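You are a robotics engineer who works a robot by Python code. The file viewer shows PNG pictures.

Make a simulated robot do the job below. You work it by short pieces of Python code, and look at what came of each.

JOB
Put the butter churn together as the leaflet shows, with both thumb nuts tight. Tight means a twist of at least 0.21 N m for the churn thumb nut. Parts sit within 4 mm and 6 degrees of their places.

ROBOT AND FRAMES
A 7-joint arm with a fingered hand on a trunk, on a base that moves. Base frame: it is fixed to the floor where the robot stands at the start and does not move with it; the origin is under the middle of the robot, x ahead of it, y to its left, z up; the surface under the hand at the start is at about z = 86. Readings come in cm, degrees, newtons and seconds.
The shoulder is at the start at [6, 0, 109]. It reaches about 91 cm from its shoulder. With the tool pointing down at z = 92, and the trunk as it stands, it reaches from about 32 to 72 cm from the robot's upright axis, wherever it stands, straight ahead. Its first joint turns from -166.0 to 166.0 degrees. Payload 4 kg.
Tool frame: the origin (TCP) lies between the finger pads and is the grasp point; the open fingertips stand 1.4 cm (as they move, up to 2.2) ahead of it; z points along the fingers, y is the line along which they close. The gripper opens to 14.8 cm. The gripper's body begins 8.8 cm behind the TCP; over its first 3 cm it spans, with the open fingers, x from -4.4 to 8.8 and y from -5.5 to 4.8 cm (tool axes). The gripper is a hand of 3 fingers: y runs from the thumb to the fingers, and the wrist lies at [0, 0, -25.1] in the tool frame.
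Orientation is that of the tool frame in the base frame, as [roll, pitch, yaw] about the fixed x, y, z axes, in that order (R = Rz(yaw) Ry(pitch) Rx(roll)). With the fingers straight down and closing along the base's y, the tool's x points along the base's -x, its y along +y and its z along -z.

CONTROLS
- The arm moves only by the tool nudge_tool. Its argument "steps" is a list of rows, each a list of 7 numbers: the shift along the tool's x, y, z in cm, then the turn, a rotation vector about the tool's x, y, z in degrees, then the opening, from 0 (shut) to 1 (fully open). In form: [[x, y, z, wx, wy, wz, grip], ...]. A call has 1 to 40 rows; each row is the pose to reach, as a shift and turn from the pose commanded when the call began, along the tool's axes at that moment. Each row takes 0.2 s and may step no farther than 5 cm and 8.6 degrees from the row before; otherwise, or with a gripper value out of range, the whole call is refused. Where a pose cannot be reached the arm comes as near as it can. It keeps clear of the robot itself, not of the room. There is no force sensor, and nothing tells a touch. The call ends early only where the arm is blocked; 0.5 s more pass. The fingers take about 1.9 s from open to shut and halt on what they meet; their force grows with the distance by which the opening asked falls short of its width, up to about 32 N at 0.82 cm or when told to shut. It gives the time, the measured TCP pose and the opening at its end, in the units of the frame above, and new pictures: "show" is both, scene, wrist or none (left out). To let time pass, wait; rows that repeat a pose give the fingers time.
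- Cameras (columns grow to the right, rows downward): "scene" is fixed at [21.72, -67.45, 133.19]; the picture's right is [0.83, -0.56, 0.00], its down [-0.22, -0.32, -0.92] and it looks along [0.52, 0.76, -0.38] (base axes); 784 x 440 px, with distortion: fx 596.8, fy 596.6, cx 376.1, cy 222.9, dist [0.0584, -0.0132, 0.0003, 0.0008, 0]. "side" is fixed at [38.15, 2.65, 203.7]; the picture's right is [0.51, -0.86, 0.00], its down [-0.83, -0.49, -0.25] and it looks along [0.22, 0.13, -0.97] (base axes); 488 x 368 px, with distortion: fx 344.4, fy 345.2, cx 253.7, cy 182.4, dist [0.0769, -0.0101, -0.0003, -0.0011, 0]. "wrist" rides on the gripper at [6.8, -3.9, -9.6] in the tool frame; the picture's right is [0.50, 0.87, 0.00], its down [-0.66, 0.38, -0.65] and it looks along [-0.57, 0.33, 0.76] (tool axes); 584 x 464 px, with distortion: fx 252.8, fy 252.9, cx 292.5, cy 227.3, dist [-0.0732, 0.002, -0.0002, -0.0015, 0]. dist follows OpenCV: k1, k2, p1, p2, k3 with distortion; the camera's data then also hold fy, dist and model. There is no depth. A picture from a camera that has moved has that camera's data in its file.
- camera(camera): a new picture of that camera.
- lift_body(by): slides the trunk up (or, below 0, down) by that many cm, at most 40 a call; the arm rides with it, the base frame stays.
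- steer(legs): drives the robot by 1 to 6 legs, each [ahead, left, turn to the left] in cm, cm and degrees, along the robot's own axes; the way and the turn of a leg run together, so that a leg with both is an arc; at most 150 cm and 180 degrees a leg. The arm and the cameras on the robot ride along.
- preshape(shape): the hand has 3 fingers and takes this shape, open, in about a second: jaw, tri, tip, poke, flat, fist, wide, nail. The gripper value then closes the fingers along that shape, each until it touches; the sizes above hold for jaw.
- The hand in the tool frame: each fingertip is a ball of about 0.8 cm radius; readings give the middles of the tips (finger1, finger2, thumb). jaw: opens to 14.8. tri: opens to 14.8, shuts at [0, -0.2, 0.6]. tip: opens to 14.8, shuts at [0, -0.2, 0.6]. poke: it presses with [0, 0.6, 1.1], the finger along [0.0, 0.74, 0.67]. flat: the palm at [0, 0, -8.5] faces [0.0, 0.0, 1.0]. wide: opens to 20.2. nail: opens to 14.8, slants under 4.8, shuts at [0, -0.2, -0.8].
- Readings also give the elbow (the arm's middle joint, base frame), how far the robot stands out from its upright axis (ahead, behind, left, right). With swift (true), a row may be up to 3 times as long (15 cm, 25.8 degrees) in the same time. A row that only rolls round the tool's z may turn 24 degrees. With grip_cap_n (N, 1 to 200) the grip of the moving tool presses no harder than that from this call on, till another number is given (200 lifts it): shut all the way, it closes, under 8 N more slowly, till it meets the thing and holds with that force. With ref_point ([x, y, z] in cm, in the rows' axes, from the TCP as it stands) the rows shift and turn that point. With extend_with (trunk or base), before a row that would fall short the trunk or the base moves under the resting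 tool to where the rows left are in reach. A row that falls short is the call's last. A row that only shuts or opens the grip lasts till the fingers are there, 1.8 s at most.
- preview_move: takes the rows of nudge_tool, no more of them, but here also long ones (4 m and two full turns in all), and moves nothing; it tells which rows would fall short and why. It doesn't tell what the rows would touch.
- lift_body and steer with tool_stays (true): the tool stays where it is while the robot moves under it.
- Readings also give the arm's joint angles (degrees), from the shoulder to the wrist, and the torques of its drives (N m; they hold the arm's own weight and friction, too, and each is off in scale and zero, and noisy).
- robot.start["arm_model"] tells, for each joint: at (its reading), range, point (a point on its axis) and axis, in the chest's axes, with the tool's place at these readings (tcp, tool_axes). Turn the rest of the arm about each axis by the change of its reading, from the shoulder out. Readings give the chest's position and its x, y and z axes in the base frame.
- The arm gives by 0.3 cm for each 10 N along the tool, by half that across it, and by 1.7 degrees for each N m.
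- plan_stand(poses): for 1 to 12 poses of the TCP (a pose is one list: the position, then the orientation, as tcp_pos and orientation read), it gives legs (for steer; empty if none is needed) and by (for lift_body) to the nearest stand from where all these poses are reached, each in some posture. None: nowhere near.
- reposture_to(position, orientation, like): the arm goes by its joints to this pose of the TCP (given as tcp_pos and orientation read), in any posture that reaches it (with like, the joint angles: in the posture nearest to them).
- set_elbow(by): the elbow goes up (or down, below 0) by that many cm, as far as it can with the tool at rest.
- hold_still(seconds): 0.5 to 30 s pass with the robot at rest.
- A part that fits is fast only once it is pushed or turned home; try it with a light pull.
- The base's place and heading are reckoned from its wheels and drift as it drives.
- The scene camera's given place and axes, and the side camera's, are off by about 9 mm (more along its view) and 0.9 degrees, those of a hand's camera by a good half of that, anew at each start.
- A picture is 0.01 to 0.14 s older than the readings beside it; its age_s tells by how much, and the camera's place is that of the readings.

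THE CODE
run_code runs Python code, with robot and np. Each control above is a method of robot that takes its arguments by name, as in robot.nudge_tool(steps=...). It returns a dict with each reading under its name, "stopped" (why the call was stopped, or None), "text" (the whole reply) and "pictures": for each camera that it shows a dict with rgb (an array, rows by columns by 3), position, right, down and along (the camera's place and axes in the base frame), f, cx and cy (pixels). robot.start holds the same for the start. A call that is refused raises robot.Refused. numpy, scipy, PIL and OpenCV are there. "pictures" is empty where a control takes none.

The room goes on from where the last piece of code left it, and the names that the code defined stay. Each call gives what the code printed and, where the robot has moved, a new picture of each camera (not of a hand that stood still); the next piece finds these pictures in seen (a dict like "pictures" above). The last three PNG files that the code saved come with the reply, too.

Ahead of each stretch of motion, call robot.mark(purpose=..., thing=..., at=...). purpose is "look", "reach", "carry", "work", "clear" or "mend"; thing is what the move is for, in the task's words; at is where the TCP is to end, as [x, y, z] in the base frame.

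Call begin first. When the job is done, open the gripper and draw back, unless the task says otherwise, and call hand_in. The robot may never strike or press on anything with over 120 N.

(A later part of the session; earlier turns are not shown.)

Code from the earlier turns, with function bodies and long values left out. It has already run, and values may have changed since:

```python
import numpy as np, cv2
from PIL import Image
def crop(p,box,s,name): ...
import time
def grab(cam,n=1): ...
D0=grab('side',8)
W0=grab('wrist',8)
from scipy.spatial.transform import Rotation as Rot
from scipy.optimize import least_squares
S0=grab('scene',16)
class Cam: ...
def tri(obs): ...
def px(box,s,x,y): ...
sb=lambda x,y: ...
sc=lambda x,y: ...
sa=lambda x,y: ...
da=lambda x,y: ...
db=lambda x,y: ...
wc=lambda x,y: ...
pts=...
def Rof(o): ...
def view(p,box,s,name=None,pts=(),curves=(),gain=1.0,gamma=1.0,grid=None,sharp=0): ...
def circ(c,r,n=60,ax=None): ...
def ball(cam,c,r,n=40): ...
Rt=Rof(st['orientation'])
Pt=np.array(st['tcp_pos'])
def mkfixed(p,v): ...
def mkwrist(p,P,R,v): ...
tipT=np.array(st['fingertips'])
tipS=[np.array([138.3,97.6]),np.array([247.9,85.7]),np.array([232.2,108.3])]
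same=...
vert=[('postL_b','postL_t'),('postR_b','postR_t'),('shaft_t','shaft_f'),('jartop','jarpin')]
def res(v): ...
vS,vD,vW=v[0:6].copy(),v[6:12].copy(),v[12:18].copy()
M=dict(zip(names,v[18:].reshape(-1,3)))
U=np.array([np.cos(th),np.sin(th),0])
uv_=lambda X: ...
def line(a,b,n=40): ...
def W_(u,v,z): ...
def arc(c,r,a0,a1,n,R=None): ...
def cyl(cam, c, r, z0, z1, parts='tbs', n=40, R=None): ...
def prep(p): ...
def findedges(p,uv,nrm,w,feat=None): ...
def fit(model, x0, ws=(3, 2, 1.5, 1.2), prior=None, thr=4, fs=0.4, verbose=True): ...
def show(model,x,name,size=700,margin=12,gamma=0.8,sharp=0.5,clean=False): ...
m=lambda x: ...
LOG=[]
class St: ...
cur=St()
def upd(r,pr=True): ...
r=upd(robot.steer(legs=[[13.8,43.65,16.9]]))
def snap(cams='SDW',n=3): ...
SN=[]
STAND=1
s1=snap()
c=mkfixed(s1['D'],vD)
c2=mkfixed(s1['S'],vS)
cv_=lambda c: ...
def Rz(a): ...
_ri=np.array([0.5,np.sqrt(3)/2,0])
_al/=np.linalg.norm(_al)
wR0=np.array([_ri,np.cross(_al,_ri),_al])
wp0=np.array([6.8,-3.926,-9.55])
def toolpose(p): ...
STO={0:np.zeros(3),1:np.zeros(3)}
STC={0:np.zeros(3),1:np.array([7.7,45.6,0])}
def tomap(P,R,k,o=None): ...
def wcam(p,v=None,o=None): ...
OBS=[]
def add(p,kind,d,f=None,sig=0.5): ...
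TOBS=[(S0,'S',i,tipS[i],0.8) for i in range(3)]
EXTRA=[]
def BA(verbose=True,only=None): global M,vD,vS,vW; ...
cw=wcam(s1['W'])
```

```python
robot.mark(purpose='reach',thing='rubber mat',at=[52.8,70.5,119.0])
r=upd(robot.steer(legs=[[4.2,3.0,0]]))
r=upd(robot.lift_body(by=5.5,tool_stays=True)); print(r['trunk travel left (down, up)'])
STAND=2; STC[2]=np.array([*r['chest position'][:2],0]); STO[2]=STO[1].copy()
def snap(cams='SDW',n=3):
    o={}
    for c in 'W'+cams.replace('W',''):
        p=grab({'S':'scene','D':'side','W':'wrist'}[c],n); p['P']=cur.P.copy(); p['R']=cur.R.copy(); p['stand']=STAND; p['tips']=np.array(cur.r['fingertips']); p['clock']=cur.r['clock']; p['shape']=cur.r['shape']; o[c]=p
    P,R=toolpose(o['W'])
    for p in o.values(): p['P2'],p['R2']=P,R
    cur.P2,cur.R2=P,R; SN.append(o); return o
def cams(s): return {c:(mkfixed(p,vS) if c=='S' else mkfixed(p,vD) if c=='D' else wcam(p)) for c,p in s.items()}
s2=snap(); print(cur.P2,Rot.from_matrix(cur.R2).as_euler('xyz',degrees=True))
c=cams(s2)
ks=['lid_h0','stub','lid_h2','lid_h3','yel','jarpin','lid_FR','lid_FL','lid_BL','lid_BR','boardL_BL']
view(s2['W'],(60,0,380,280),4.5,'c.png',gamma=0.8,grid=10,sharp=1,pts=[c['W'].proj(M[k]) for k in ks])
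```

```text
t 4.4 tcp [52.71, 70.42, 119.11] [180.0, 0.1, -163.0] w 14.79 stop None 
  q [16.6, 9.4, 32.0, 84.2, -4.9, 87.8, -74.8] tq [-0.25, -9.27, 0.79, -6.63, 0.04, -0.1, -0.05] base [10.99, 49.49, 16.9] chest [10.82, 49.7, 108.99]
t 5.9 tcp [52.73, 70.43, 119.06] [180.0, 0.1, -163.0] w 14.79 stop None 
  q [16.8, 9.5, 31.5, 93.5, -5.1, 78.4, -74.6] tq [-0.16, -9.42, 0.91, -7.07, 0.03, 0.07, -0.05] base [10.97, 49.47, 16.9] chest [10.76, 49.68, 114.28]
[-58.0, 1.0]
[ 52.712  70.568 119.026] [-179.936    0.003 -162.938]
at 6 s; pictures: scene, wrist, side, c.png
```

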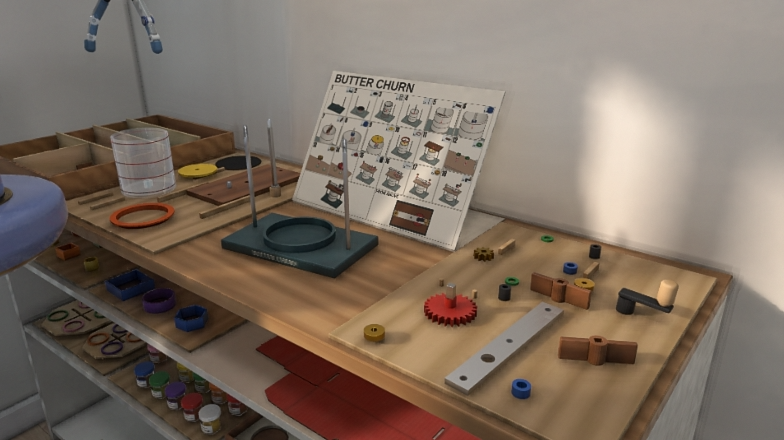

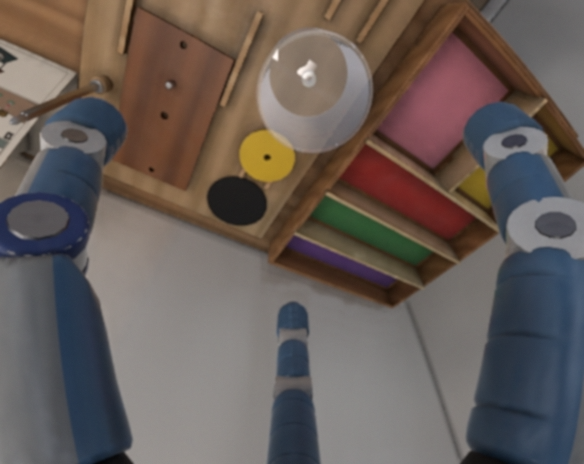

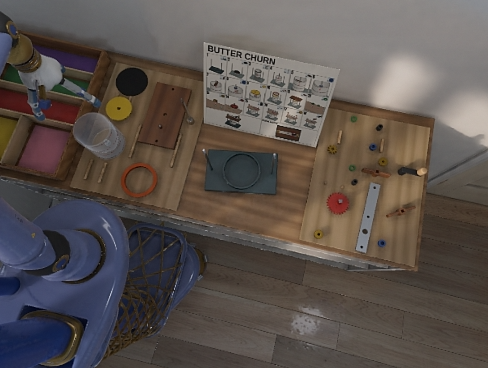

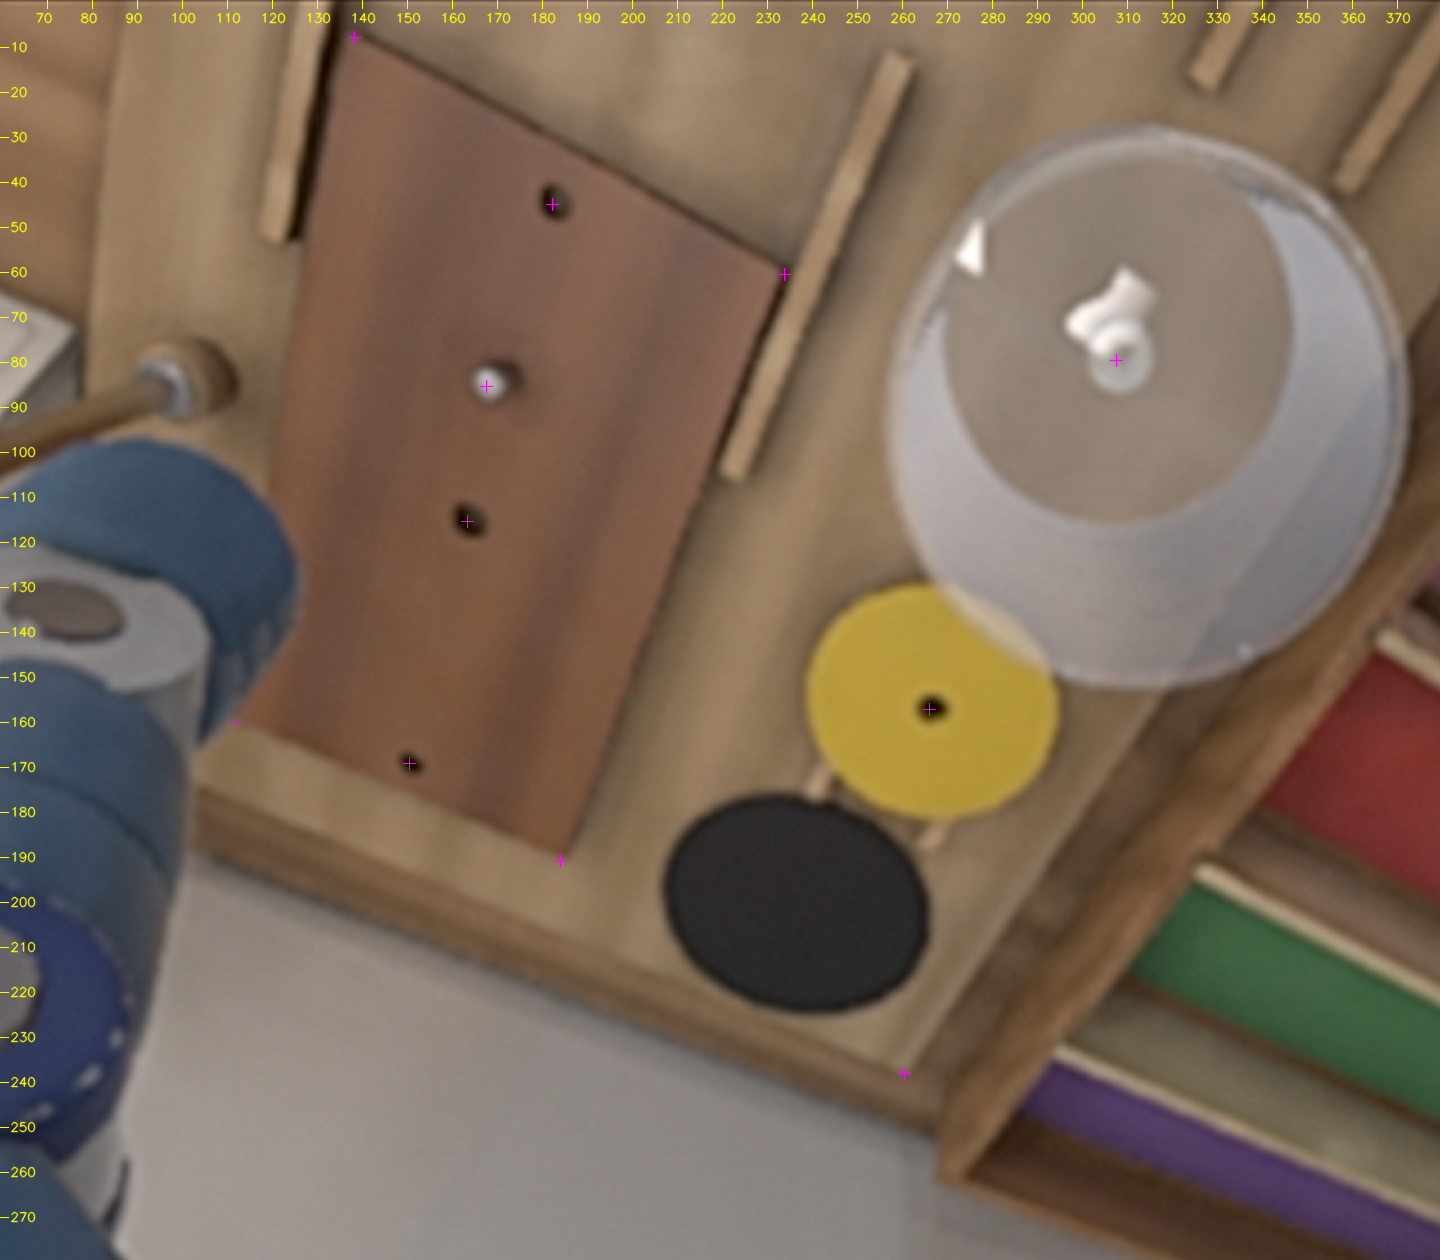

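```python
add(s2['W'],'W',dict(lid_h0=(555,203),stub=(489,384),lid_h2=(469,521),lid_h3=(411,763),yel=(931,708),jarpin=(1120,361),lid_FR=(355,37),lid_FL=(783,272),lid_BL=(563,858),boardL_BL=(904,1073)),lambda x,y:px((60,0),4.5,x,y))
BA(False); print(STO[2])
def Rphi(phi,tilt=0,tdir=None):
    # fingers down, hand camera looking along azimuth phi; tilt leans the fingers towards azimuth tdir
    R=Rof([180,0,phi+150])
    if tilt:
        a=np.radians(phi if tdir is None else tdir); R=Rot.from_rotvec(np.radians(tilt)*np.array([np.sin(a),-np.cos(a),0])).as_matrix()@R
    return R
def phiof(R):
    d=R@np.array([-np.sqrt(3)/2,0.5,0]); return np.degrees(np.arctan2(d[1],d[0]))
def here(): return tomap(cur.P2,cur.R2,STAND)
cmd=St(); cmd.P,cmd.R=cur.P2.copy(),cur.R2.copy(); cmd.g=1.0   # commanded pose, wheel frame
def cmdmap(): return tomap(cmd.P,cmd.R,STAND)
def plan(way,v=4.0,acc=1.3,blend=4.0,wmax=8.0,rollmax=20.0):
    # way: list of dict(P,R,g,v,b) in the map frame; returns poses per 0.2 s row
    P0,R0=cmdmap(); N=[dict(P=P0,R=R0,g=cmd.g)]
    for w in way:
        w=dict(w); w['P']=np.array(w.get('P',N[-1]['P']),float); w.setdefault('R',N[-1]['R']); w.setdefault('g',N[-1]['g']); N.append(w)
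    D=[]
    for a,b in zip(N[:-1],N[1:]):
        rv=Rot.from_matrix(a['R'].T@b['R']).as_rotvec() if 'spin' not in b else np.radians([0,0,b['spin']])
        b['rv']=rv; ang=np.degrees(np.linalg.norm(rv))
        pure=np.degrees(np.linalg.norm(rv[:2]))<0.02 and np.linalg.norm(b['P']-a['P'])<1e-3
        D.append(max(np.linalg.norm(b['P']-a['P']),ang/(rollmax if pure else wmax)*v,abs(b['g']-a['g'])*9*min(v,b.get('v',v)),1e-3))
    S=np.r_[0,np.cumsum(D)]
    def raw(s):
        i=min(np.searchsorted(S,s,'right')-1,len(D)-1); t=(s-S[i])/D[i]; a,b=N[i],N[i+1]
        return a['P']+(b['P']-a['P'])*t,a['R']@Rot.from_rotvec(b['rv']*t).as_matrix(),a['g']+(b['g']-a['g'])*t,i
    def at(s):
        P,R,g,i=raw(s)
        for j in range(1,len(D)):
            r=min(N[j].get('b',blend),D[j-1]/2,D[j]/2)
            if r>1e-3 and abs(s-S[j])<r:
                t=(s-S[j]+r)/(2*r); P=(1-t)**2*raw(S[j]-r)[0]+2*t*(1-t)*N[j]['P']+t*t*raw(S[j]+r)[0]
        return P,R,g
    ss=np.linspace(0,S[-1],max(50,int(S[-1]*20))); vm=np.array([min(v,N[raw(s)[3]+1].get('v',v)) for s in ss]); ds=ss[1]-ss[0]
    vm[0]=min(vm[0],0.6); vm[-1]=min(vm[-1],0.4)
    for i in range(1,len(ss)): vm[i]=min(vm[i],np.sqrt(vm[i-1]**2+2*acc*ds))
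    for i in range(len(ss)-2,-1,-1): vm[i]=min(vm[i],np.sqrt(vm[i+1]**2+2*acc*ds))
    T=np.r_[0,np.cumsum(ds/((vm[1:]+vm[:-1])/2))]; n=max(1,int(np.ceil(T[-1]-1e-6)))
    return [at(s) for s in np.interp(np.arange(1,n+1)*T[-1]/n,T,ss)]
def torows(poses):
    P0,R0=cmdmap()
    return [[*map(float,(P-P0)@R0),*map(float,np.degrees(Rot.from_matrix(R0.T@R).as_rotvec())),float(np.clip(g,0,1))] for P,R,g in poses]
def send(poses,pr=True,**kw):
    while poses:
        part=[]
        for p in poses[:40]:
            if part and np.degrees(Rot.from_matrix(cmdmap()[1].T@p[1]).magnitude())>172: break
            part.append(p)
        poses=poses[len(part):]; rows=torows(part)
        r=robot.nudge_tool(steps=rows,**kw); upd(r,False)
        cmd.P=cmd.P+cmd.R@np.array(rows[-1][:3]); cmd.R=cmd.R@Rot.from_rotvec(np.radians(rows[-1][3:6])).as_matrix(); cmd.g=rows[-1][6]
        LOG[-1]['cmdP']=cmd.P.copy(); LOG[-1]['cmdR']=cmd.R.copy()
        if r['stopped']: print('STOPPED',r['text']); break
    if pr: status()
    return r
def status():
    r=cur.r; P,R=tomap(cur.P,cur.R,STAND)
    print('t',r['clock'],'map',np.round(P,2),'phi %.1f'%phiof(R),'meas-cmd',np.round(cur.P-cmd.P,2),np.round(np.degrees(Rot.from_matrix(cur.R@cmd.R.T).as_rotvec()),2),'w',r['width'],'g %.3f'%cmd.g,'\n  q',r['joint angles'],'tq',r['joint torques'],'chest z',r['chest position'][2],'\n  tips',r['fingertips'])
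def go(way,hold=0,pre=False,pr=True,cap=None,**kw):
    poses=plan(way,**kw); poses+=[poses[-1]]*hold
    if pre:
        rows=torows(poses); rows=rows if len(rows)<=40 else rows[1::2]+[rows[-1]]
        print(len(poses),robot.preview_move(steps=rows)['text']); return
    return send(poses,pr,**({} if cap is None else dict(grip_cap_n=cap)))
def mark(p,t,at): robot.mark(purpose=p,thing=t,at=[round(float(a),1) for a in at])
MAT=np.array([74.87,76.9,0])
way=[dict(P=MAT+[0,0,94.5]-U*3+[0,0,3],R=Rphi(16.9),g=0.92),dict(P=MAT+[0,0,93.5])]
go(way,pre=True)
```

```text
[-0.462 -1.197 -0.185]
12 every row is in reach
fingertips at the last pose, as now bent (base frame): [[69.3, 83.9, 93.0], [83.1, 80.7, 93.0], [73.4, 70.3, 92.9]]
at 6 s; pictures: scene, wrist, side
```

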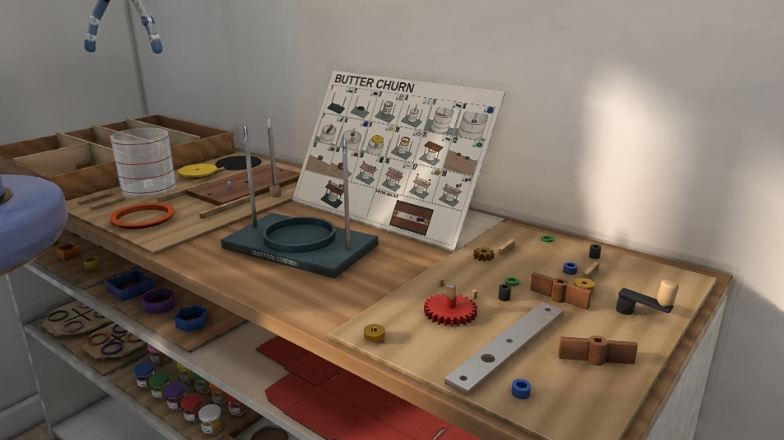

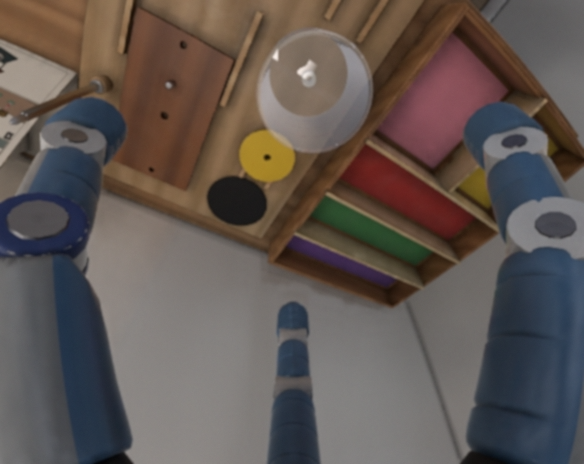

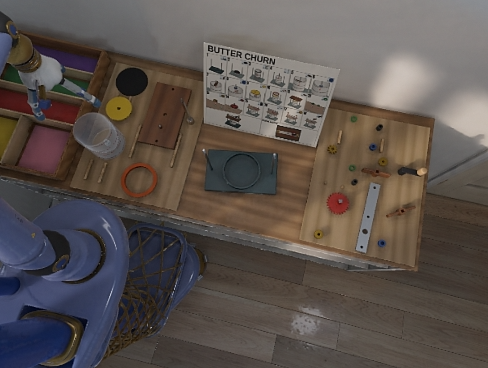

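```python
mark('reach','rubber mat',MAT+[0,0,93.5])
r=upd(robot.preshape(shape='nail'),False); print(r['fingertips'],r['width'])
go(way)
s3=snap(); c=cams(s3); print('cam-cmd',cur.P2-cmd.P,np.degrees(Rot.from_matrix(cur.R2@cmd.R.T).as_rotvec()))
P,R=here(); tp=P+s3['W']['tips']@R.T
view(s3['W'],(0,0,584,464),2.5,'a.png',gamma=0.8,grid=20,sharp=0.5,pts=[c['W'].proj(M[k]) for k in ks],curves=[c['W'].proj(k) for k in cyl(c['W'],MAT,5.75,86.75,87.1,'Tb',90)]+[(ball(c['W'],t,0.8),2) for t in tp])
view(s3['S'],(180,70,300,190),9,'b.png',gamma=0.8,grid=10,curves=[(ball(c['S'],t,0.8),2) for t in tp])
```

```text
[[7.14, 4.07, 0.64], [-7.07, 4.13, 0.64], [-0.02, -8.27, 0.59]] 14.79
t 10.2 map [75.04 76.85 93.62] phi 16.6 meas-cmd [ 0.17 -0.05  0.12] [ 0.17 -0.14 -0.28] w 13.63 g 0.920 
  q [-1.6, 68.2, 18.1, 38.4, -17.3, 74.9, -46.8] tq [-0.52, -20.35, 1.41, -6.66, 0.0, 0.04, -0.04] chest z 114.27 
  tips [[6.57, 3.76, 0.62], [-6.57, 3.71, 0.53], [-0.05, -7.57, 0.57]]
cam-cmd [ 0.114 -0.065  0.133] [ 0.096 -0.071 -0.166]
at 10 s; pictures: scene, wrist, side, a.png, b.png
```

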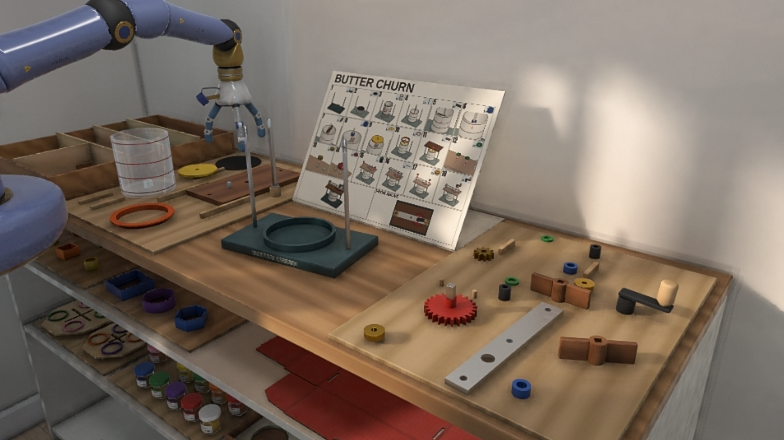

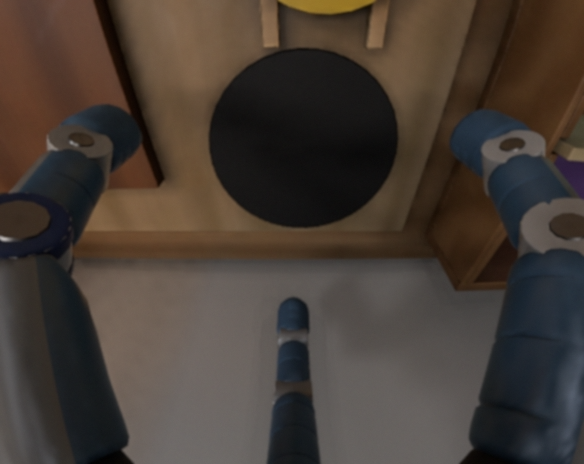

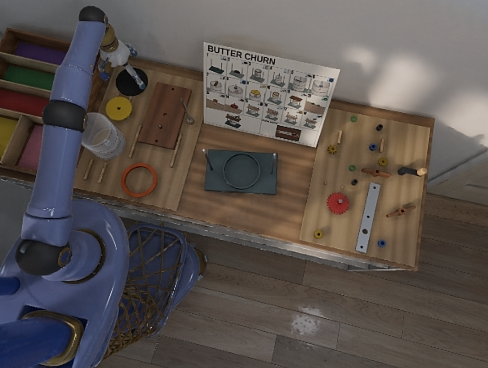

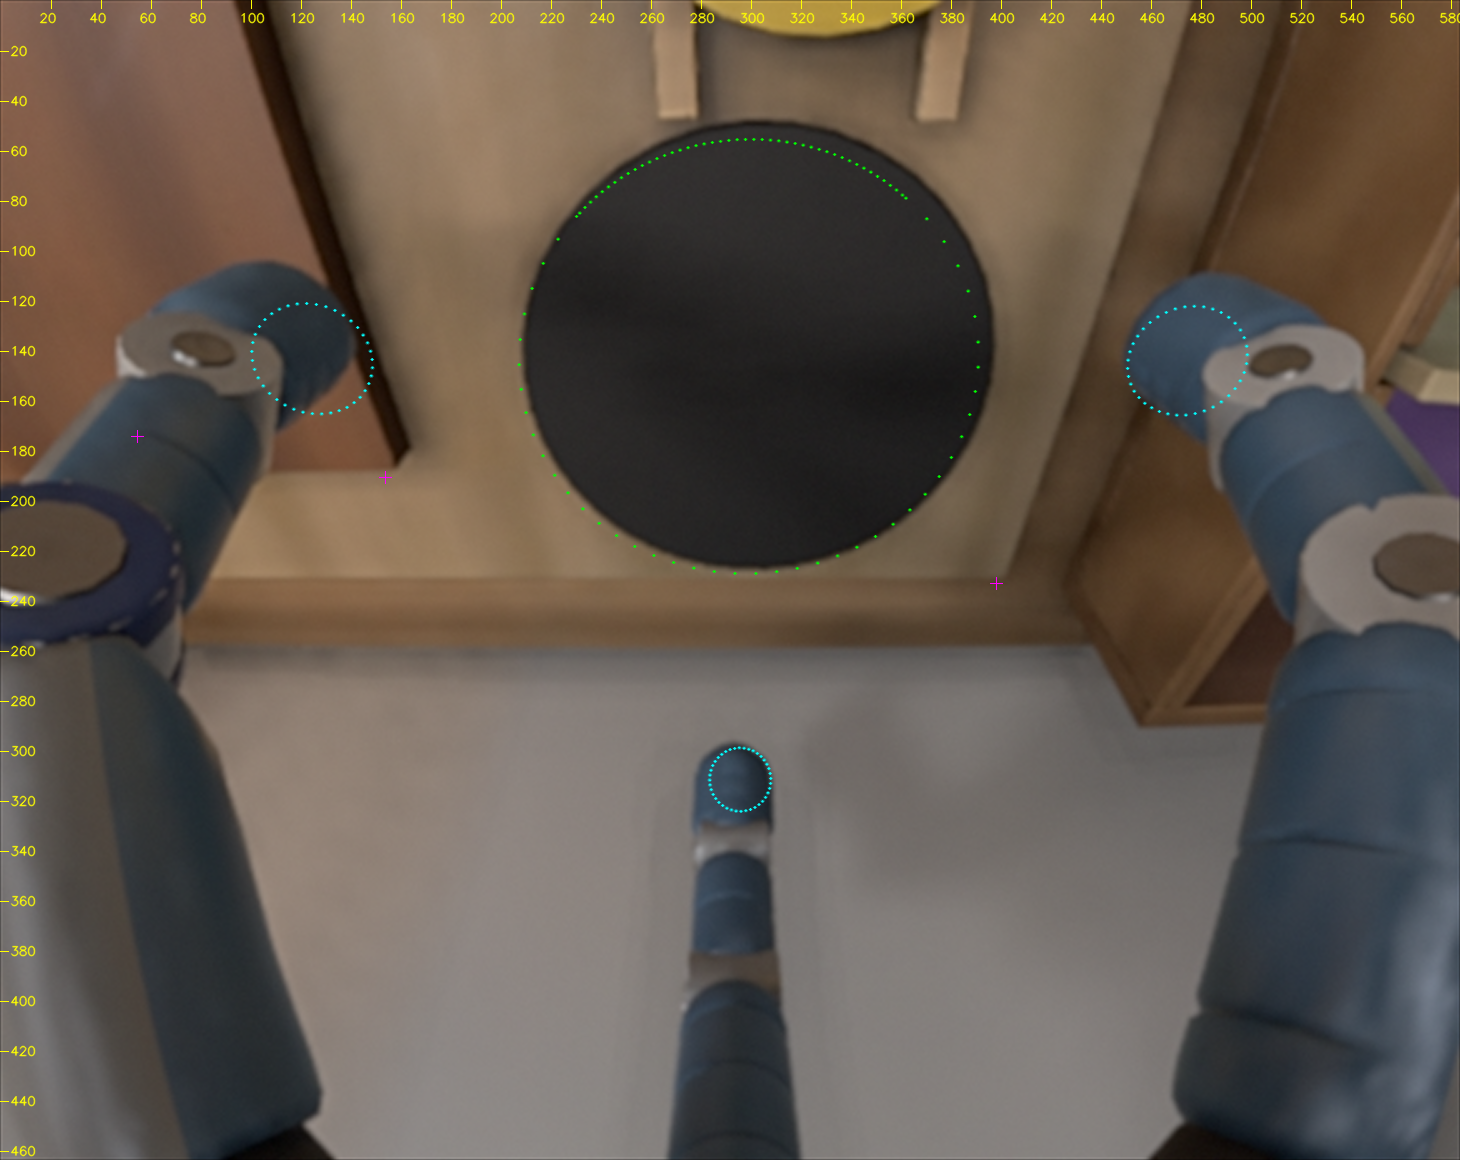

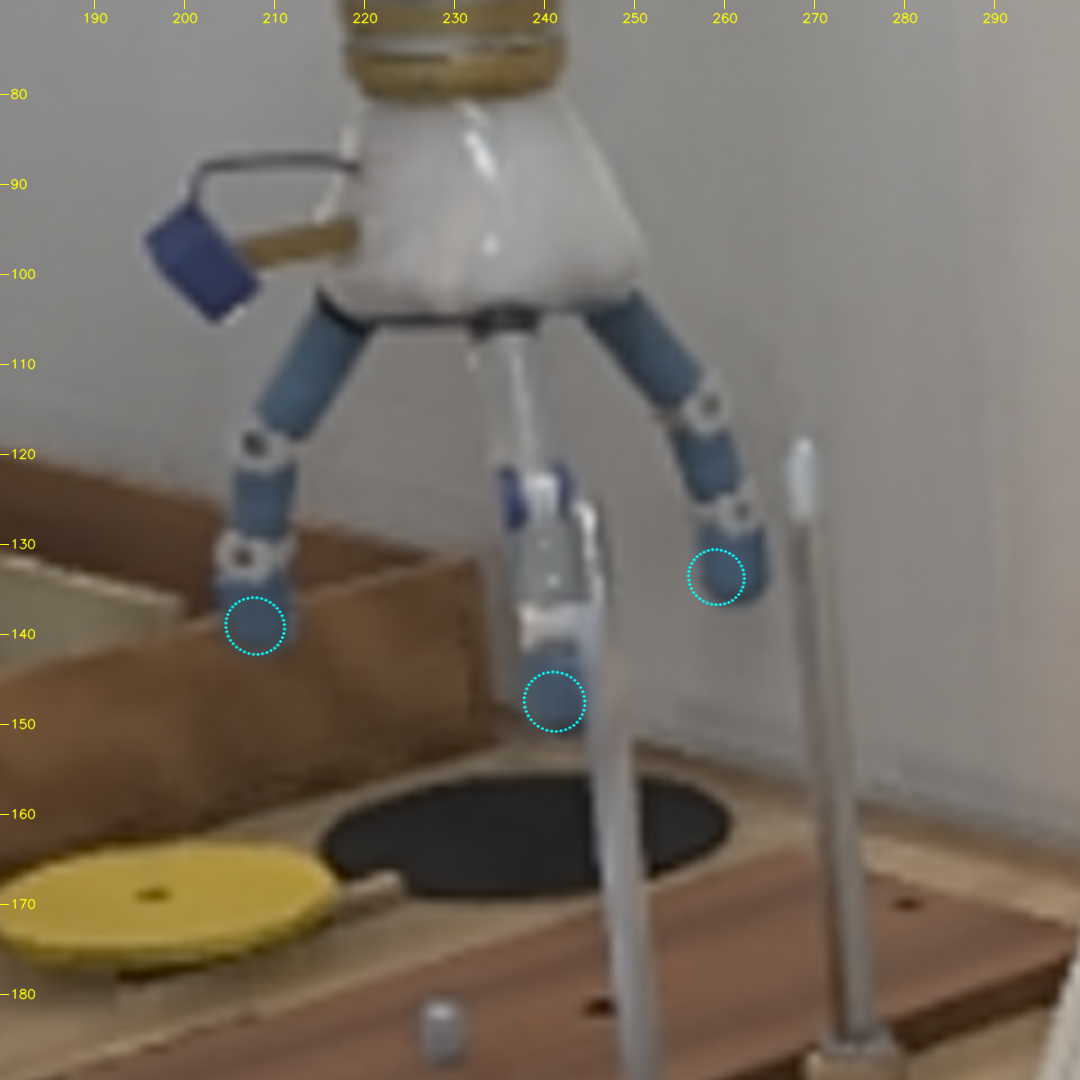

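```python
t=[view(W0,(50,115,110,160),10,grid=10,sharp=1),view(W0,(485,120,545,165),10,grid=10,sharp=1),view(s3['W'],(50,115,110,160),10,grid=10,sharp=1,gamma=0.7),view(s3['W'],(485,120,545,165),10,grid=10,sharp=1,gamma=0.7),view(W0,(265,295,325,340),10,grid=10,sharp=1),view(s3['W'],(265,295,325,340),10,grid=10,sharp=1,gamma=0.7)]
Image.fromarray(np.vstack([np.hstack(t[:2]),np.hstack(t[2:4]),np.hstack(t[4:])])).save('a.png')
t=[view(s1['S'],(60,10,170,65),12,grid=10,gamma=0.8),view(s2['S'],(70,10,180,65),12,grid=10,gamma=0.8)]
Image.fromarray(np.vstack(t)).save('b.png')
t=[view(s3['W'],(130,165,190,205),10,grid=10,sharp=1,gamma=0.8),view(s3['W'],(375,210,435,250),10,grid=10,sharp=1,gamma=0.8)]
Image.fromarray(np.hstack(t)).save('c.png')
```

```text
at 10 s; pictures: a.png, b.png, c.png
```

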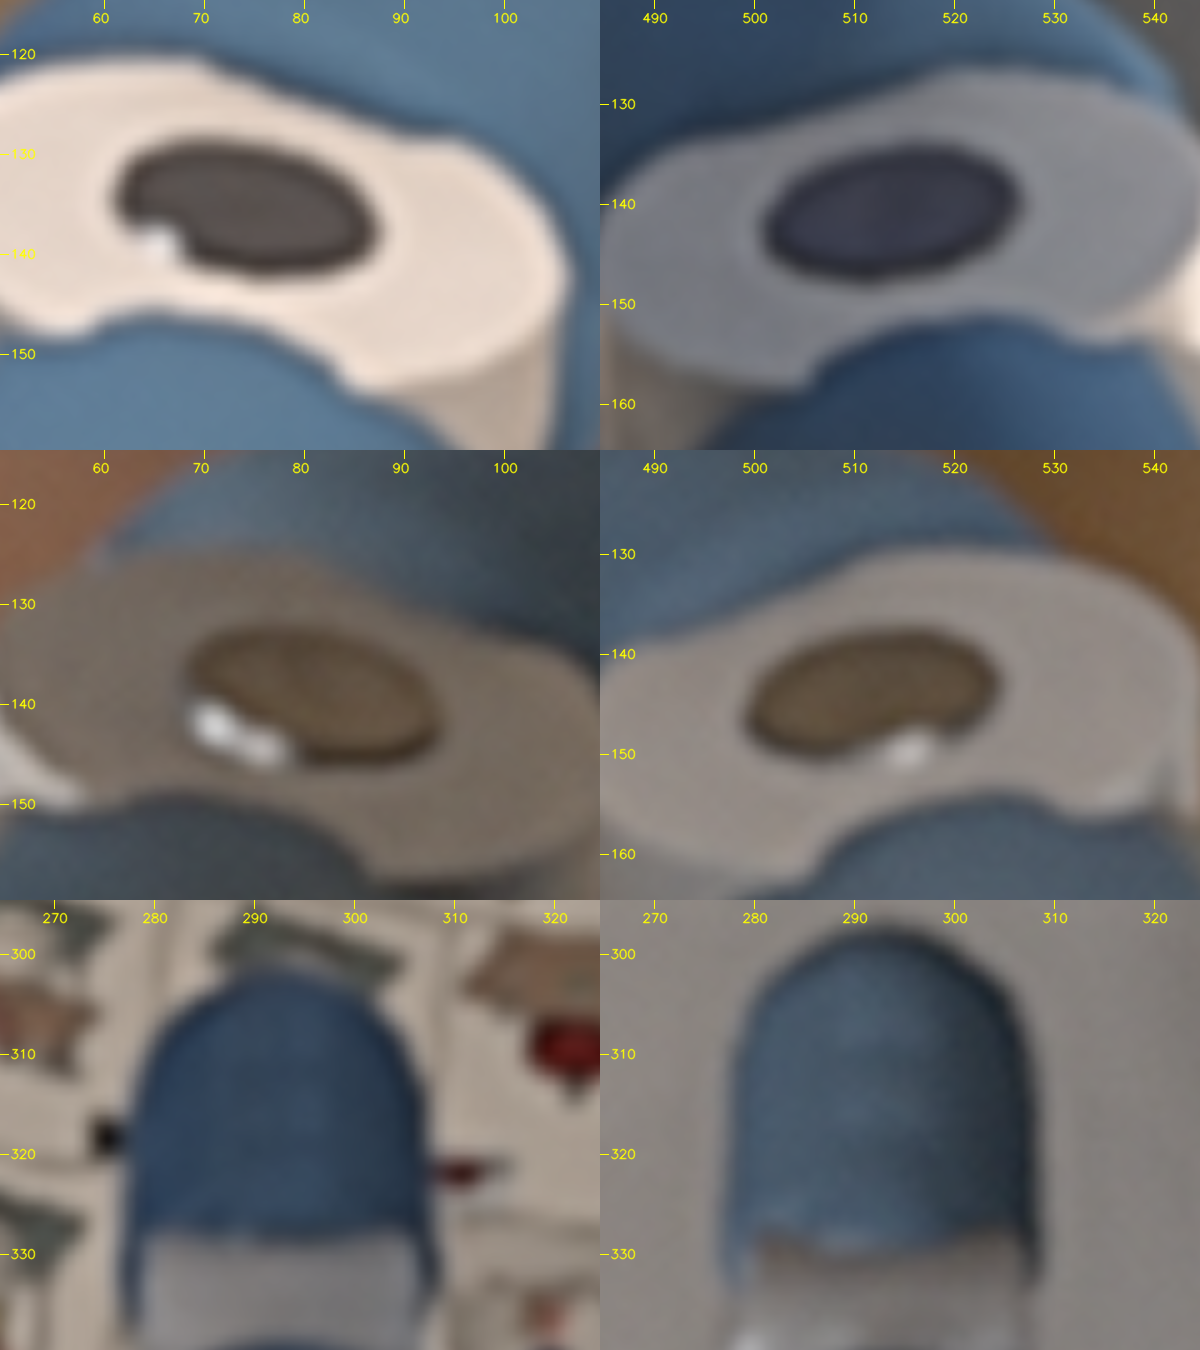

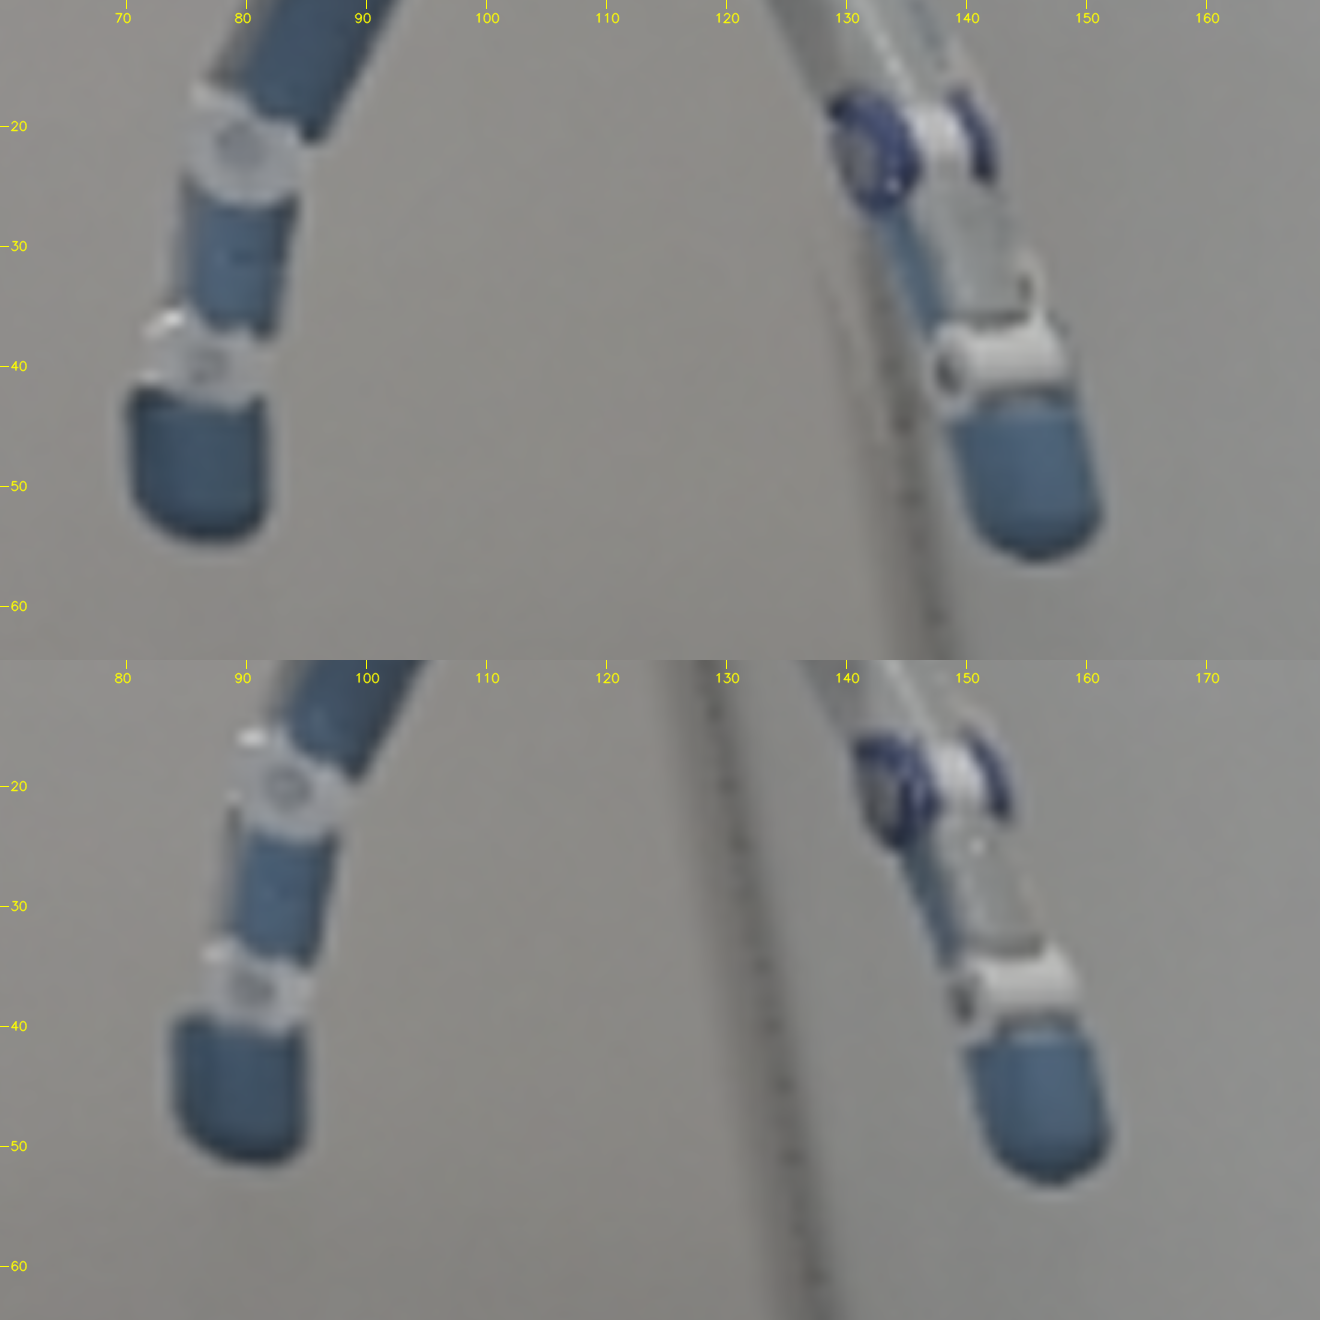

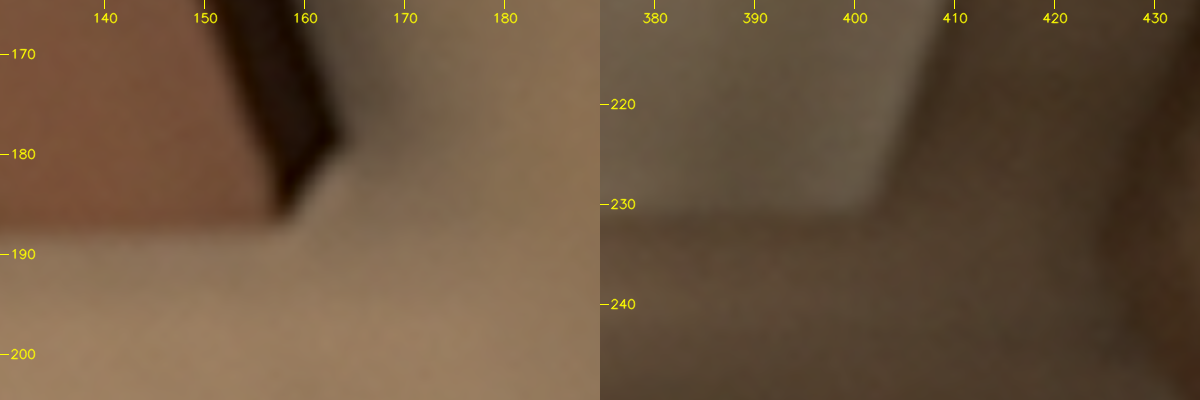

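```python
FE=[np.array([np.cos(np.radians(a)),np.sin(np.radians(a)),0]) for a in (30,150,-90)]; FT=[np.array([-e[1],e[0],0]) for e in FE]
AUX=dict(kL=[-1.2,0.3],kw=[0.95,0.2],kr=[0,0.1],mr=[7.4,1],mz=[-4.3,1],mw=[1.05,0.2],matr=[5.75,0.3],matt=[0.35,0.3])
AUXV={k:v[0] for k,v in AUX.items()}
HOBS=[]
def hadd(p,kind,typ,d,sig=0.4):
    for i,uv in d.items(): HOBS.append((p,kind,typ,i,np.array(uv,float),sig))
hadd(W0,'W','d',{2:(74.2,135.5),0:(513.7,141.0)},1.0); hadd(s3['W'],'W','d',{2:(80.9,139.5),0:(511.7,144.1)},1.2)
hadd(W0,'W','m',{0:(554.9,224.1),2:(38.5,219.3)},2.5)
hadd(W0,'W','u',{1:(292.9,0)},0.5); hadd(s3['W'],'W','u',{1:(293.0,0)},0.5)
hadd(S0,'S','d',{0:(138.3,82.7),1:(248.9,71.7),2:(221.4,90.8)}); hadd(S0,'S','m',{0:(142.8,55.3),1:(241.4,47.7)})
hadd(s1['S'],'S','d',{0:(76.4,39.8),2:(138.3,40.4)}); hadd(s1['S'],'S','m',{0:(79.4,21.6)})
hadd(s2['S'],'S','d',{0:(90.4,37.0),2:(149.7,37.8)}); hadd(s2['S'],'S','m',{0:(93.4,20.2)})
hadd(s3['S'],'S','d',{0:(206.6,131.4),1:(261.8,126.3)})
add(s3['W'],'W',dict(lid_BL=(157.8,187.9),boardL_BL=(401.7,230.6)),sig=0.7)
def rimpts(cam,curves,w=3):
    o=[]
    for P in curves:
        uv=cam.proj(P); t=np.gradient(uv,axis=0); t/=np.linalg.norm(t,axis=1)[:,None]; n=np.c_[-t[:,1],t[:,0]]
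        off,sg=findedges(cam.p,uv,n,w); o.append((uv+off[:,None]*n)[sg>8])
    return o
RIM=[]
for p,kind in [(S0,'S'),(D0,'D'),(W0,'W'),(s1['W'],'W'),(s2['W'],'W'),(s3['W'],'W')]:
    cam=mkfixed(p,vS) if kind=='S' else mkfixed(p,vD) if kind=='D' else wcam(p)
    m=lambda x:[(cam,k) for k in cyl(cam,x[:2],x[2],86.75,87.1,'Tb',24)]
    x=fit(m,[*MAT[:2],5.75],ws=(8,4,2) if p is s3['W'] else (2,1.5))
    T,b=rimpts(cam,[k for _,k in m(x)],1.5); RIM.append((p,kind,T,b))
OBS[:]=[o for o in OBS if o[2]!='mat' or o[1]!='W']
def BA(verbose=True):
    global vS,vD,vW,M
    names=sorted({o[2] for o in OBS}); idx={k:i for i,k in enumerate(names)}
    sts=sorted(k for k in STO if k>0); ak=list(AUX)
    for k in ak: AUXV.setdefault(k,AUX[k][0])
    clocks=sorted({o[0]['clock'] for o in OBS if o[1]=='W'}|{o[0]['clock'] for o in HOBS}); ci={c:i for i,c in enumerate(clocks)}
    n1=18+3*len(sts); n2=n1+len(ak); n0=n2+6*len(clocks)
    def poseof(p,v):
        k=p['stand']; o=np.zeros(3) if k==0 else v[18+3*sts.index(k):21+3*sts.index(k)]
        P,R=tomap(p['P2'],p['R2'],k,o)
        if p['clock'] in ci and len(v)>n2:
            e=v[n2+6*ci[p['clock']]:][:6]; P=P+e[:3]; R=Rot.from_rotvec(np.radians(e[3:])).as_matrix()@R
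        return P,R
    def camof(p,kind,v): return mkfixed(p,v[0:6]) if kind=='S' else mkfixed(p,v[6:12]) if kind=='D' else mkwrist(p,*poseof(p,v),v[12:18])
    v0=np.r_[vS,vD,vW,np.concatenate([STO[k] for k in sts]),[AUXV[k] for k in ak],np.zeros(6*len(clocks))]
    for k in names:
        if k not in M: M[k]=tri([(camof(o[0],o[1],v0),o[3]) for o in OBS if o[2]==k])[0]
    groups={}
    for o in OBS: groups.setdefault(id(o[0]),[]).append(o)
    G=[(g[0][0],g[0][1],[idx[o[2]] for o in g],np.array([o[3] for o in g]),np.array([o[4] for o in g])[:,None]) for g in groups.values()]
    def res(v,rep=False):
        X=v[n0:].reshape(-1,3); A=dict(zip(ak,v[n1:n2])); r=[]; cc={}
        def cam(p,kind):
            key=kind if kind!='W' else id(p)
            if key not in cc: cc[key]=camof(p,kind,v)
            return cc[key]
        for p,kind,ii,uv,sg in G:
            e=cam(p,kind).proj(X[ii])-uv; r.append((e/sg).ravel())
            if rep: n=np.linalg.norm(e,axis=1); print(kind,p['clock'],'rms',round(float(np.sqrt((n**2).mean())),2),[(names[ii[j]],np.round(e[j],1)) for j in np.where(n>1.2)[0]])
        r+=[v[0:3]/0.7,v[3:6]/0.55,v[6:9]/0.7,v[9:12]/0.55,v[12:15]/0.6,v[15:18]/0.35,v[18:n1]/3,np.array([(A[k]-AUX[k][0])/AUX[k][1] for k in ak]),(v[n2:n0].reshape(-1,6)/[.04,.04,.04,.06,.06,.06]).ravel()]
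        for p,kind,i,uv,sg in TOBS:
            P,R=poseof(p,v); r.append((cam(p,kind).proj(P+R@(p['tips'][i]-[0,0,0.15]))-uv)/sg)
        for p,kind,typ,i,uv,sg in HOBS:
            P,R=poseof(p,v); c=cam(p,kind); rr=np.linalg.norm(p['tips'][:,:2],axis=1).mean()
            T,w=(FE[i]*A['mr']+[0,0,A['mz']],A['mw']) if typ=='m' else (FE[i]*(rr+A['kr'])+[0,0,A['kL']],A['kw'])
            if typ!='u': T=T+FT[i]*w*np.sign(((c.pos-P)@R-T)@FT[i])
            e=c.proj(P+R@T)-uv
            if typ=='u': e=e[:1]
            r.append(e/sg)
            if rep: print(' hand',kind,p['clock'],typ,i,np.round(e,1),end=';')
        for p,kind,T,b in RIM:
            c=cam(p,kind); m_=X[idx['mat']]; sc_=c.fx/np.linalg.norm(c.pos-m_)
            for uv,z in ((T,m_[2]),(b,m_[2]-A['matt'])):
                if len(uv): r.append((np.linalg.norm(c.onz(uv,z)[:,:2]-m_[:2],axis=1)-A['matr'])*sc_/(1.0 if kind!='S' else 2))
        r.append([(X[idx['mat'],2]-A['matt']-X[idx['boardL_BL'],2])/0.05])
        for g in same:
            z=X[[idx[k] for k in g if k in idx],2]; r.append((z-z.mean())/0.05)
        for a,b in vert: r.append((X[idx[a],:2]-X[idx[b],:2])/0.08)
        for f in EXTRA: r.append(np.atleast_1d(f(A,cam,lambda p:poseof(p,v),lambda k:X[idx[k]])))
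        return np.concatenate(r)
    s=least_squares(res,np.r_[v0,np.concatenate([M[k] for k in names])],loss='soft_l1',f_scale=1.5,xtol=1e-5,ftol=1e-5,x_scale='jac',max_nfev=25)
    v=s.x; sd=np.sqrt(np.diag(np.linalg.inv(s.jac.T@s.jac)))
    vS,vD,vW=v[0:6].copy(),v[6:12].copy(),v[12:18].copy()
    for i,k in enumerate(sts): STO[k]=v[18+3*i:21+3*i].copy()
    AUXV.update(zip(ak,v[n1:n2]))
    for k in names: M[k]=v[n0:].reshape(-1,3)[idx[k]].copy()
    BA.sd={k:sd[n0:].reshape(-1,3)[idx[k]] for k in names}
    print('cost',round(s.cost,1)); print('S',vS,sd[:6]); print('D',vD,sd[6:12]); print('W',vW,sd[12:18])
    for i,k in enumerate(sts): print('stand',k,STO[k],sd[18+3*i:21+3*i])
    print({k:round(float(a),2) for k,a in AUXV.items()})
    if verbose: res(v,True); print()
t=time.time(); BA(); print(time.time()-t)
print(M['mat'],BA.sd['mat'],M['boardL_BL'],here()[0])
```

```text
fit [75.06  77.455  5.788] sd [0.062 0.1   0.046] med 0.1 n 21 / 24
fit [74.895 77.085  5.817] sd [0.053 0.054 0.038] med 0.11 n 24 / 24
fit [75.117 77.298  5.706] sd [0.06  0.076 0.042] med 0.13 n 23 / 24
fit [74.933 76.942  5.784] sd [0.04  0.036 0.025] med 0.11 n 23 / 24
fit [74.909 76.938  5.771] sd [0.034 0.033 0.024] med 0.15 n 24 / 24
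fit [74.554 77.05   5.847] sd [0.011 0.01  0.01 ] med 0.18 n 24 / 24
cost 127.0
S [ 0.142  0.684  0.066  0.553  0.677 -0.521] [0.194 0.227 0.123 0.058 0.131 0.078]
D [-0.134 -0.068  0.165  0.006  0.15  -0.5  ] [0.332 0.3   0.279 0.175 0.143 0.144]
W [-0.772  0.295  1.254 -0.225 -0.223  0.38 ] [0.039 0.037 0.077 0.079 0.098 0.102]
stand 1 [-0.475 -0.873 -0.278] [0.163 0.306 0.203]
stand 2 [-0.372 -0.865 -0.336] [0.172 0.308 0.197]
{'kL': -1.5, 'kw': 0.82, 'kr': -0.4, 'mr': 6.58, 'mz': -4.69, 'mw': 0.93, 'matr': 5.8, 'matt': 0.25}
S 0 rms 0.43 [('lid_FR', array([ 1.6, -0.1]))]
D 0 rms 0.41 [('lid_FR', array([-1.3, -0.1]))]
W 0 rms 0.4 []
W 3.1 rms 0.24 []
W 5.9 rms 0.27 []
W 10.2 rms 0.25 []
 hand W 0 d 2 [-1.1 -0.8]; hand W 0 d 0 [ 2.1 -1.8]; hand W 10.2 d 2 [15.4  5.5]; hand W 10.2 d 0 [-18.3   4.7]; hand W 0 m 0 [-1.1 -0.7]; hand W 0 m 2 [-2.9  0.5]; hand W 0 u 1 [-0.]; hand W 10.2 u 1 [-0.]; hand S 0 d 0 [-0.8  0.1]; hand S 0 d 1 [ 0.4 -0.2]; hand S 0 d 2 [0.1 0.1]; hand S 0 m 0 [0.3 0.1]; hand S 0 m 1 [0.1 0. ]; hand S 3.1 d 0 [-0.3 -0.2]; hand S 3.1 d 2 [-0.1  0.3]; hand S 3.1 m 0 [0.1 0.3]; hand S 5.9 d 0 [-0.6 -0.2]; hand S 5.9 d 2 [-0.1  0. ]; hand S 5.9 m 0 [-0.2 -0.5]; hand S 10.2 d 0 [1.8 0.3]; hand S 10.2 d 1 [-1.3  0.5];
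17.01387858390808
[74.862 77.494 87.128] [0.205 0.225 0.119] [78.612 87.213 86.798] [75.148 76.997 93.633]
at 10 s; pictures: none, as the robot has not moved
```

```python
import inspect
HOBS[:]=[h for h in HOBS if not(h[0]['clock']==10.2 and h[2]=='d')]
AUX.update(k3r=[7.6,0.5],k3z=[-1.5,0.5])
def handextra(keys,obs):
    def f(A,cam,pose,X):
        r=[]
        for p,kind,i,uv,sg in obs:
            P,R=pose(p); c=cam(p,kind); T=FE[i]*A[keys[0]]+[0,0,A[keys[1]]]
            T=T+FT[i]*A['kw']*np.sign(((c.pos-P)@R-T)@FT[i]); r.append((c.proj(P+R@T)-uv)/sg)
        f.r=r; return np.concatenate(r)
    return f
EXTRA.append(handextra(('k3r','k3z'),[(s3['W'],'W',2,(80.9,139.5),1.2),(s3['W'],'W',0,(511.7,144.1),1.2),(s3['S'],'S',0,(206.6,131.4),0.4),(s3['S'],'S',1,(261.8,126.3),0.4)]))
BA(); print(EXTRA[0].r)
print(M['mat'],BA.sd['mat'],M['boardL_BL'],here()[0])
```

```text
cost 67.2
S [ 0.237  0.801  0.021  0.537  0.71  -0.493] [0.169 0.219 0.12  0.057 0.112 0.071]
D [-0.124 -0.079  0.015 -0.003  0.161 -0.456] [0.33  0.298 0.274 0.174 0.142 0.124]
W [-0.786  0.287  1.263 -0.216 -0.246  0.423] [0.034 0.029 0.074 0.077 0.089 0.08 ]
stand 1 [-0.522 -1.003 -0.244] [0.139 0.304 0.195]
stand 2 [-0.427 -1.007 -0.287] [0.146 0.305 0.185]
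{'kL': -1.49, 'kw': 0.79, 'kr': -0.46, 'mr': 6.57, 'mz': -4.69, 'mw': 0.93, 'matr': 5.78, 'matt': 0.27, 'k3r': 7.6, 'k3z': -1.57}
S 0 rms 0.43 [('lid_FR', array([ 1.7, -0.1]))]
D 0 rms 0.41 [('lid_FR', array([-1.3, -0.1]))]
W 0 rms 0.4 []
W 3.1 rms 0.24 []
W 5.9 rms 0.27 []
W 10.2 rms 0.29 []
 hand W 0 d 2 [1.2 0.4]; hand W 0 d 0 [ 0.6 -0.2]; hand W 0 m 0 [-1.1 -0.5]; hand W 0 m 2 [-2.1  0.3]; hand W 0 u 1 [0.]; hand W 10.2 u 1 [0.1]; hand S 0 d 0 [-0.4  0.1]; hand S 0 d 1 [ 0.1 -0.1]; hand S 0 d 2 [0.1 0.1]; hand S 0 m 0 [0.3 0.1]; hand S 0 m 1 [0.2 0. ]; hand S 3.1 d 0 [-0.1 -0.2]; hand S 3.1 d 2 [-0.2  0.3]; hand S 3.1 m 0 [0.1 0.3]; hand S 5.9 d 0 [-0.4 -0.2]; hand S 5.9 d 2 [-0.1  0. ]; hand S 5.9 m 0 [-0.2 -0.5];
[array([-1.327,  0.046]), array([-0.978,  0.098]), array([0.306, 0.399]), array([-0.125,  0.137])]
[74.763 77.392 87.195] [0.178 0.216 0.114] [78.488 87.089 86.854] [75.07  76.91  93.633]
at 10 s; pictures: none, as the robot has not moved
```

```python
def rebase(rot=True):
    cmd.P=(cur.P2+cur.P)/2
    if rot: cmd.R=cur.R2.copy()
rebase()
MAT=np.array([*M['mat'][:2],0]); ZB=86.88
mark('reach','rubber mat',MAT+[0,0,88.3])
go([dict(P=MAT+[0,0,90.5],R=Rphi(16.9),g=0.89,b=1),dict(P=MAT+[0,0,88.3],g=0.86,v=1.0)])
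s4=snap(); c=cams(s4); print('cam-cmd',cur.P2-cmd.P,np.degrees(Rot.from_matrix(cur.R2@cmd.R.T).as_rotvec()))
P,R=here(); tp=P+s4['W']['tips']@R.T
view(s4['W'],(0,60,584,400),2.7,'a.png',gamma=0.7,grid=20,sharp=0.5,curves=[c['W'].proj(k) for k in cyl(c['W'],MAT,5.78,ZB,ZB+0.3,'Tb',90)]+[(ball(c['W'],t,0.8),2) for t in tp])
view(s4['S'],(195,120,285,190),12,'b.png',gamma=0.7,grid=10,curves=[(ball(c['S'],t,0.8,16),2) for t in tp])
```

```text
t 11.7 map [74.84 77.39 88.26] phi 17.0 meas-cmd [ 0.08 -0.   -0.04] [0.02 0.1  0.11] w 12.39 g 0.860 
  q [-2.3, 72.3, 17.4, 39.7, -17.7, 69.8, -46.2] tq [0.2, -21.36, 1.49, -6.11, -0.01, -0.08, -0.06] chest z 114.27 
  tips [[6.13, 3.65, 0.61], [-6.2, 3.47, 0.68], [-0.07, -7.23, 0.68]]
cam-cmd [0.003 0.073 0.01 ] [-0.06   0.059  0.104]
at 12 s; pictures: scene, wrist, side, a.png, b.png
```

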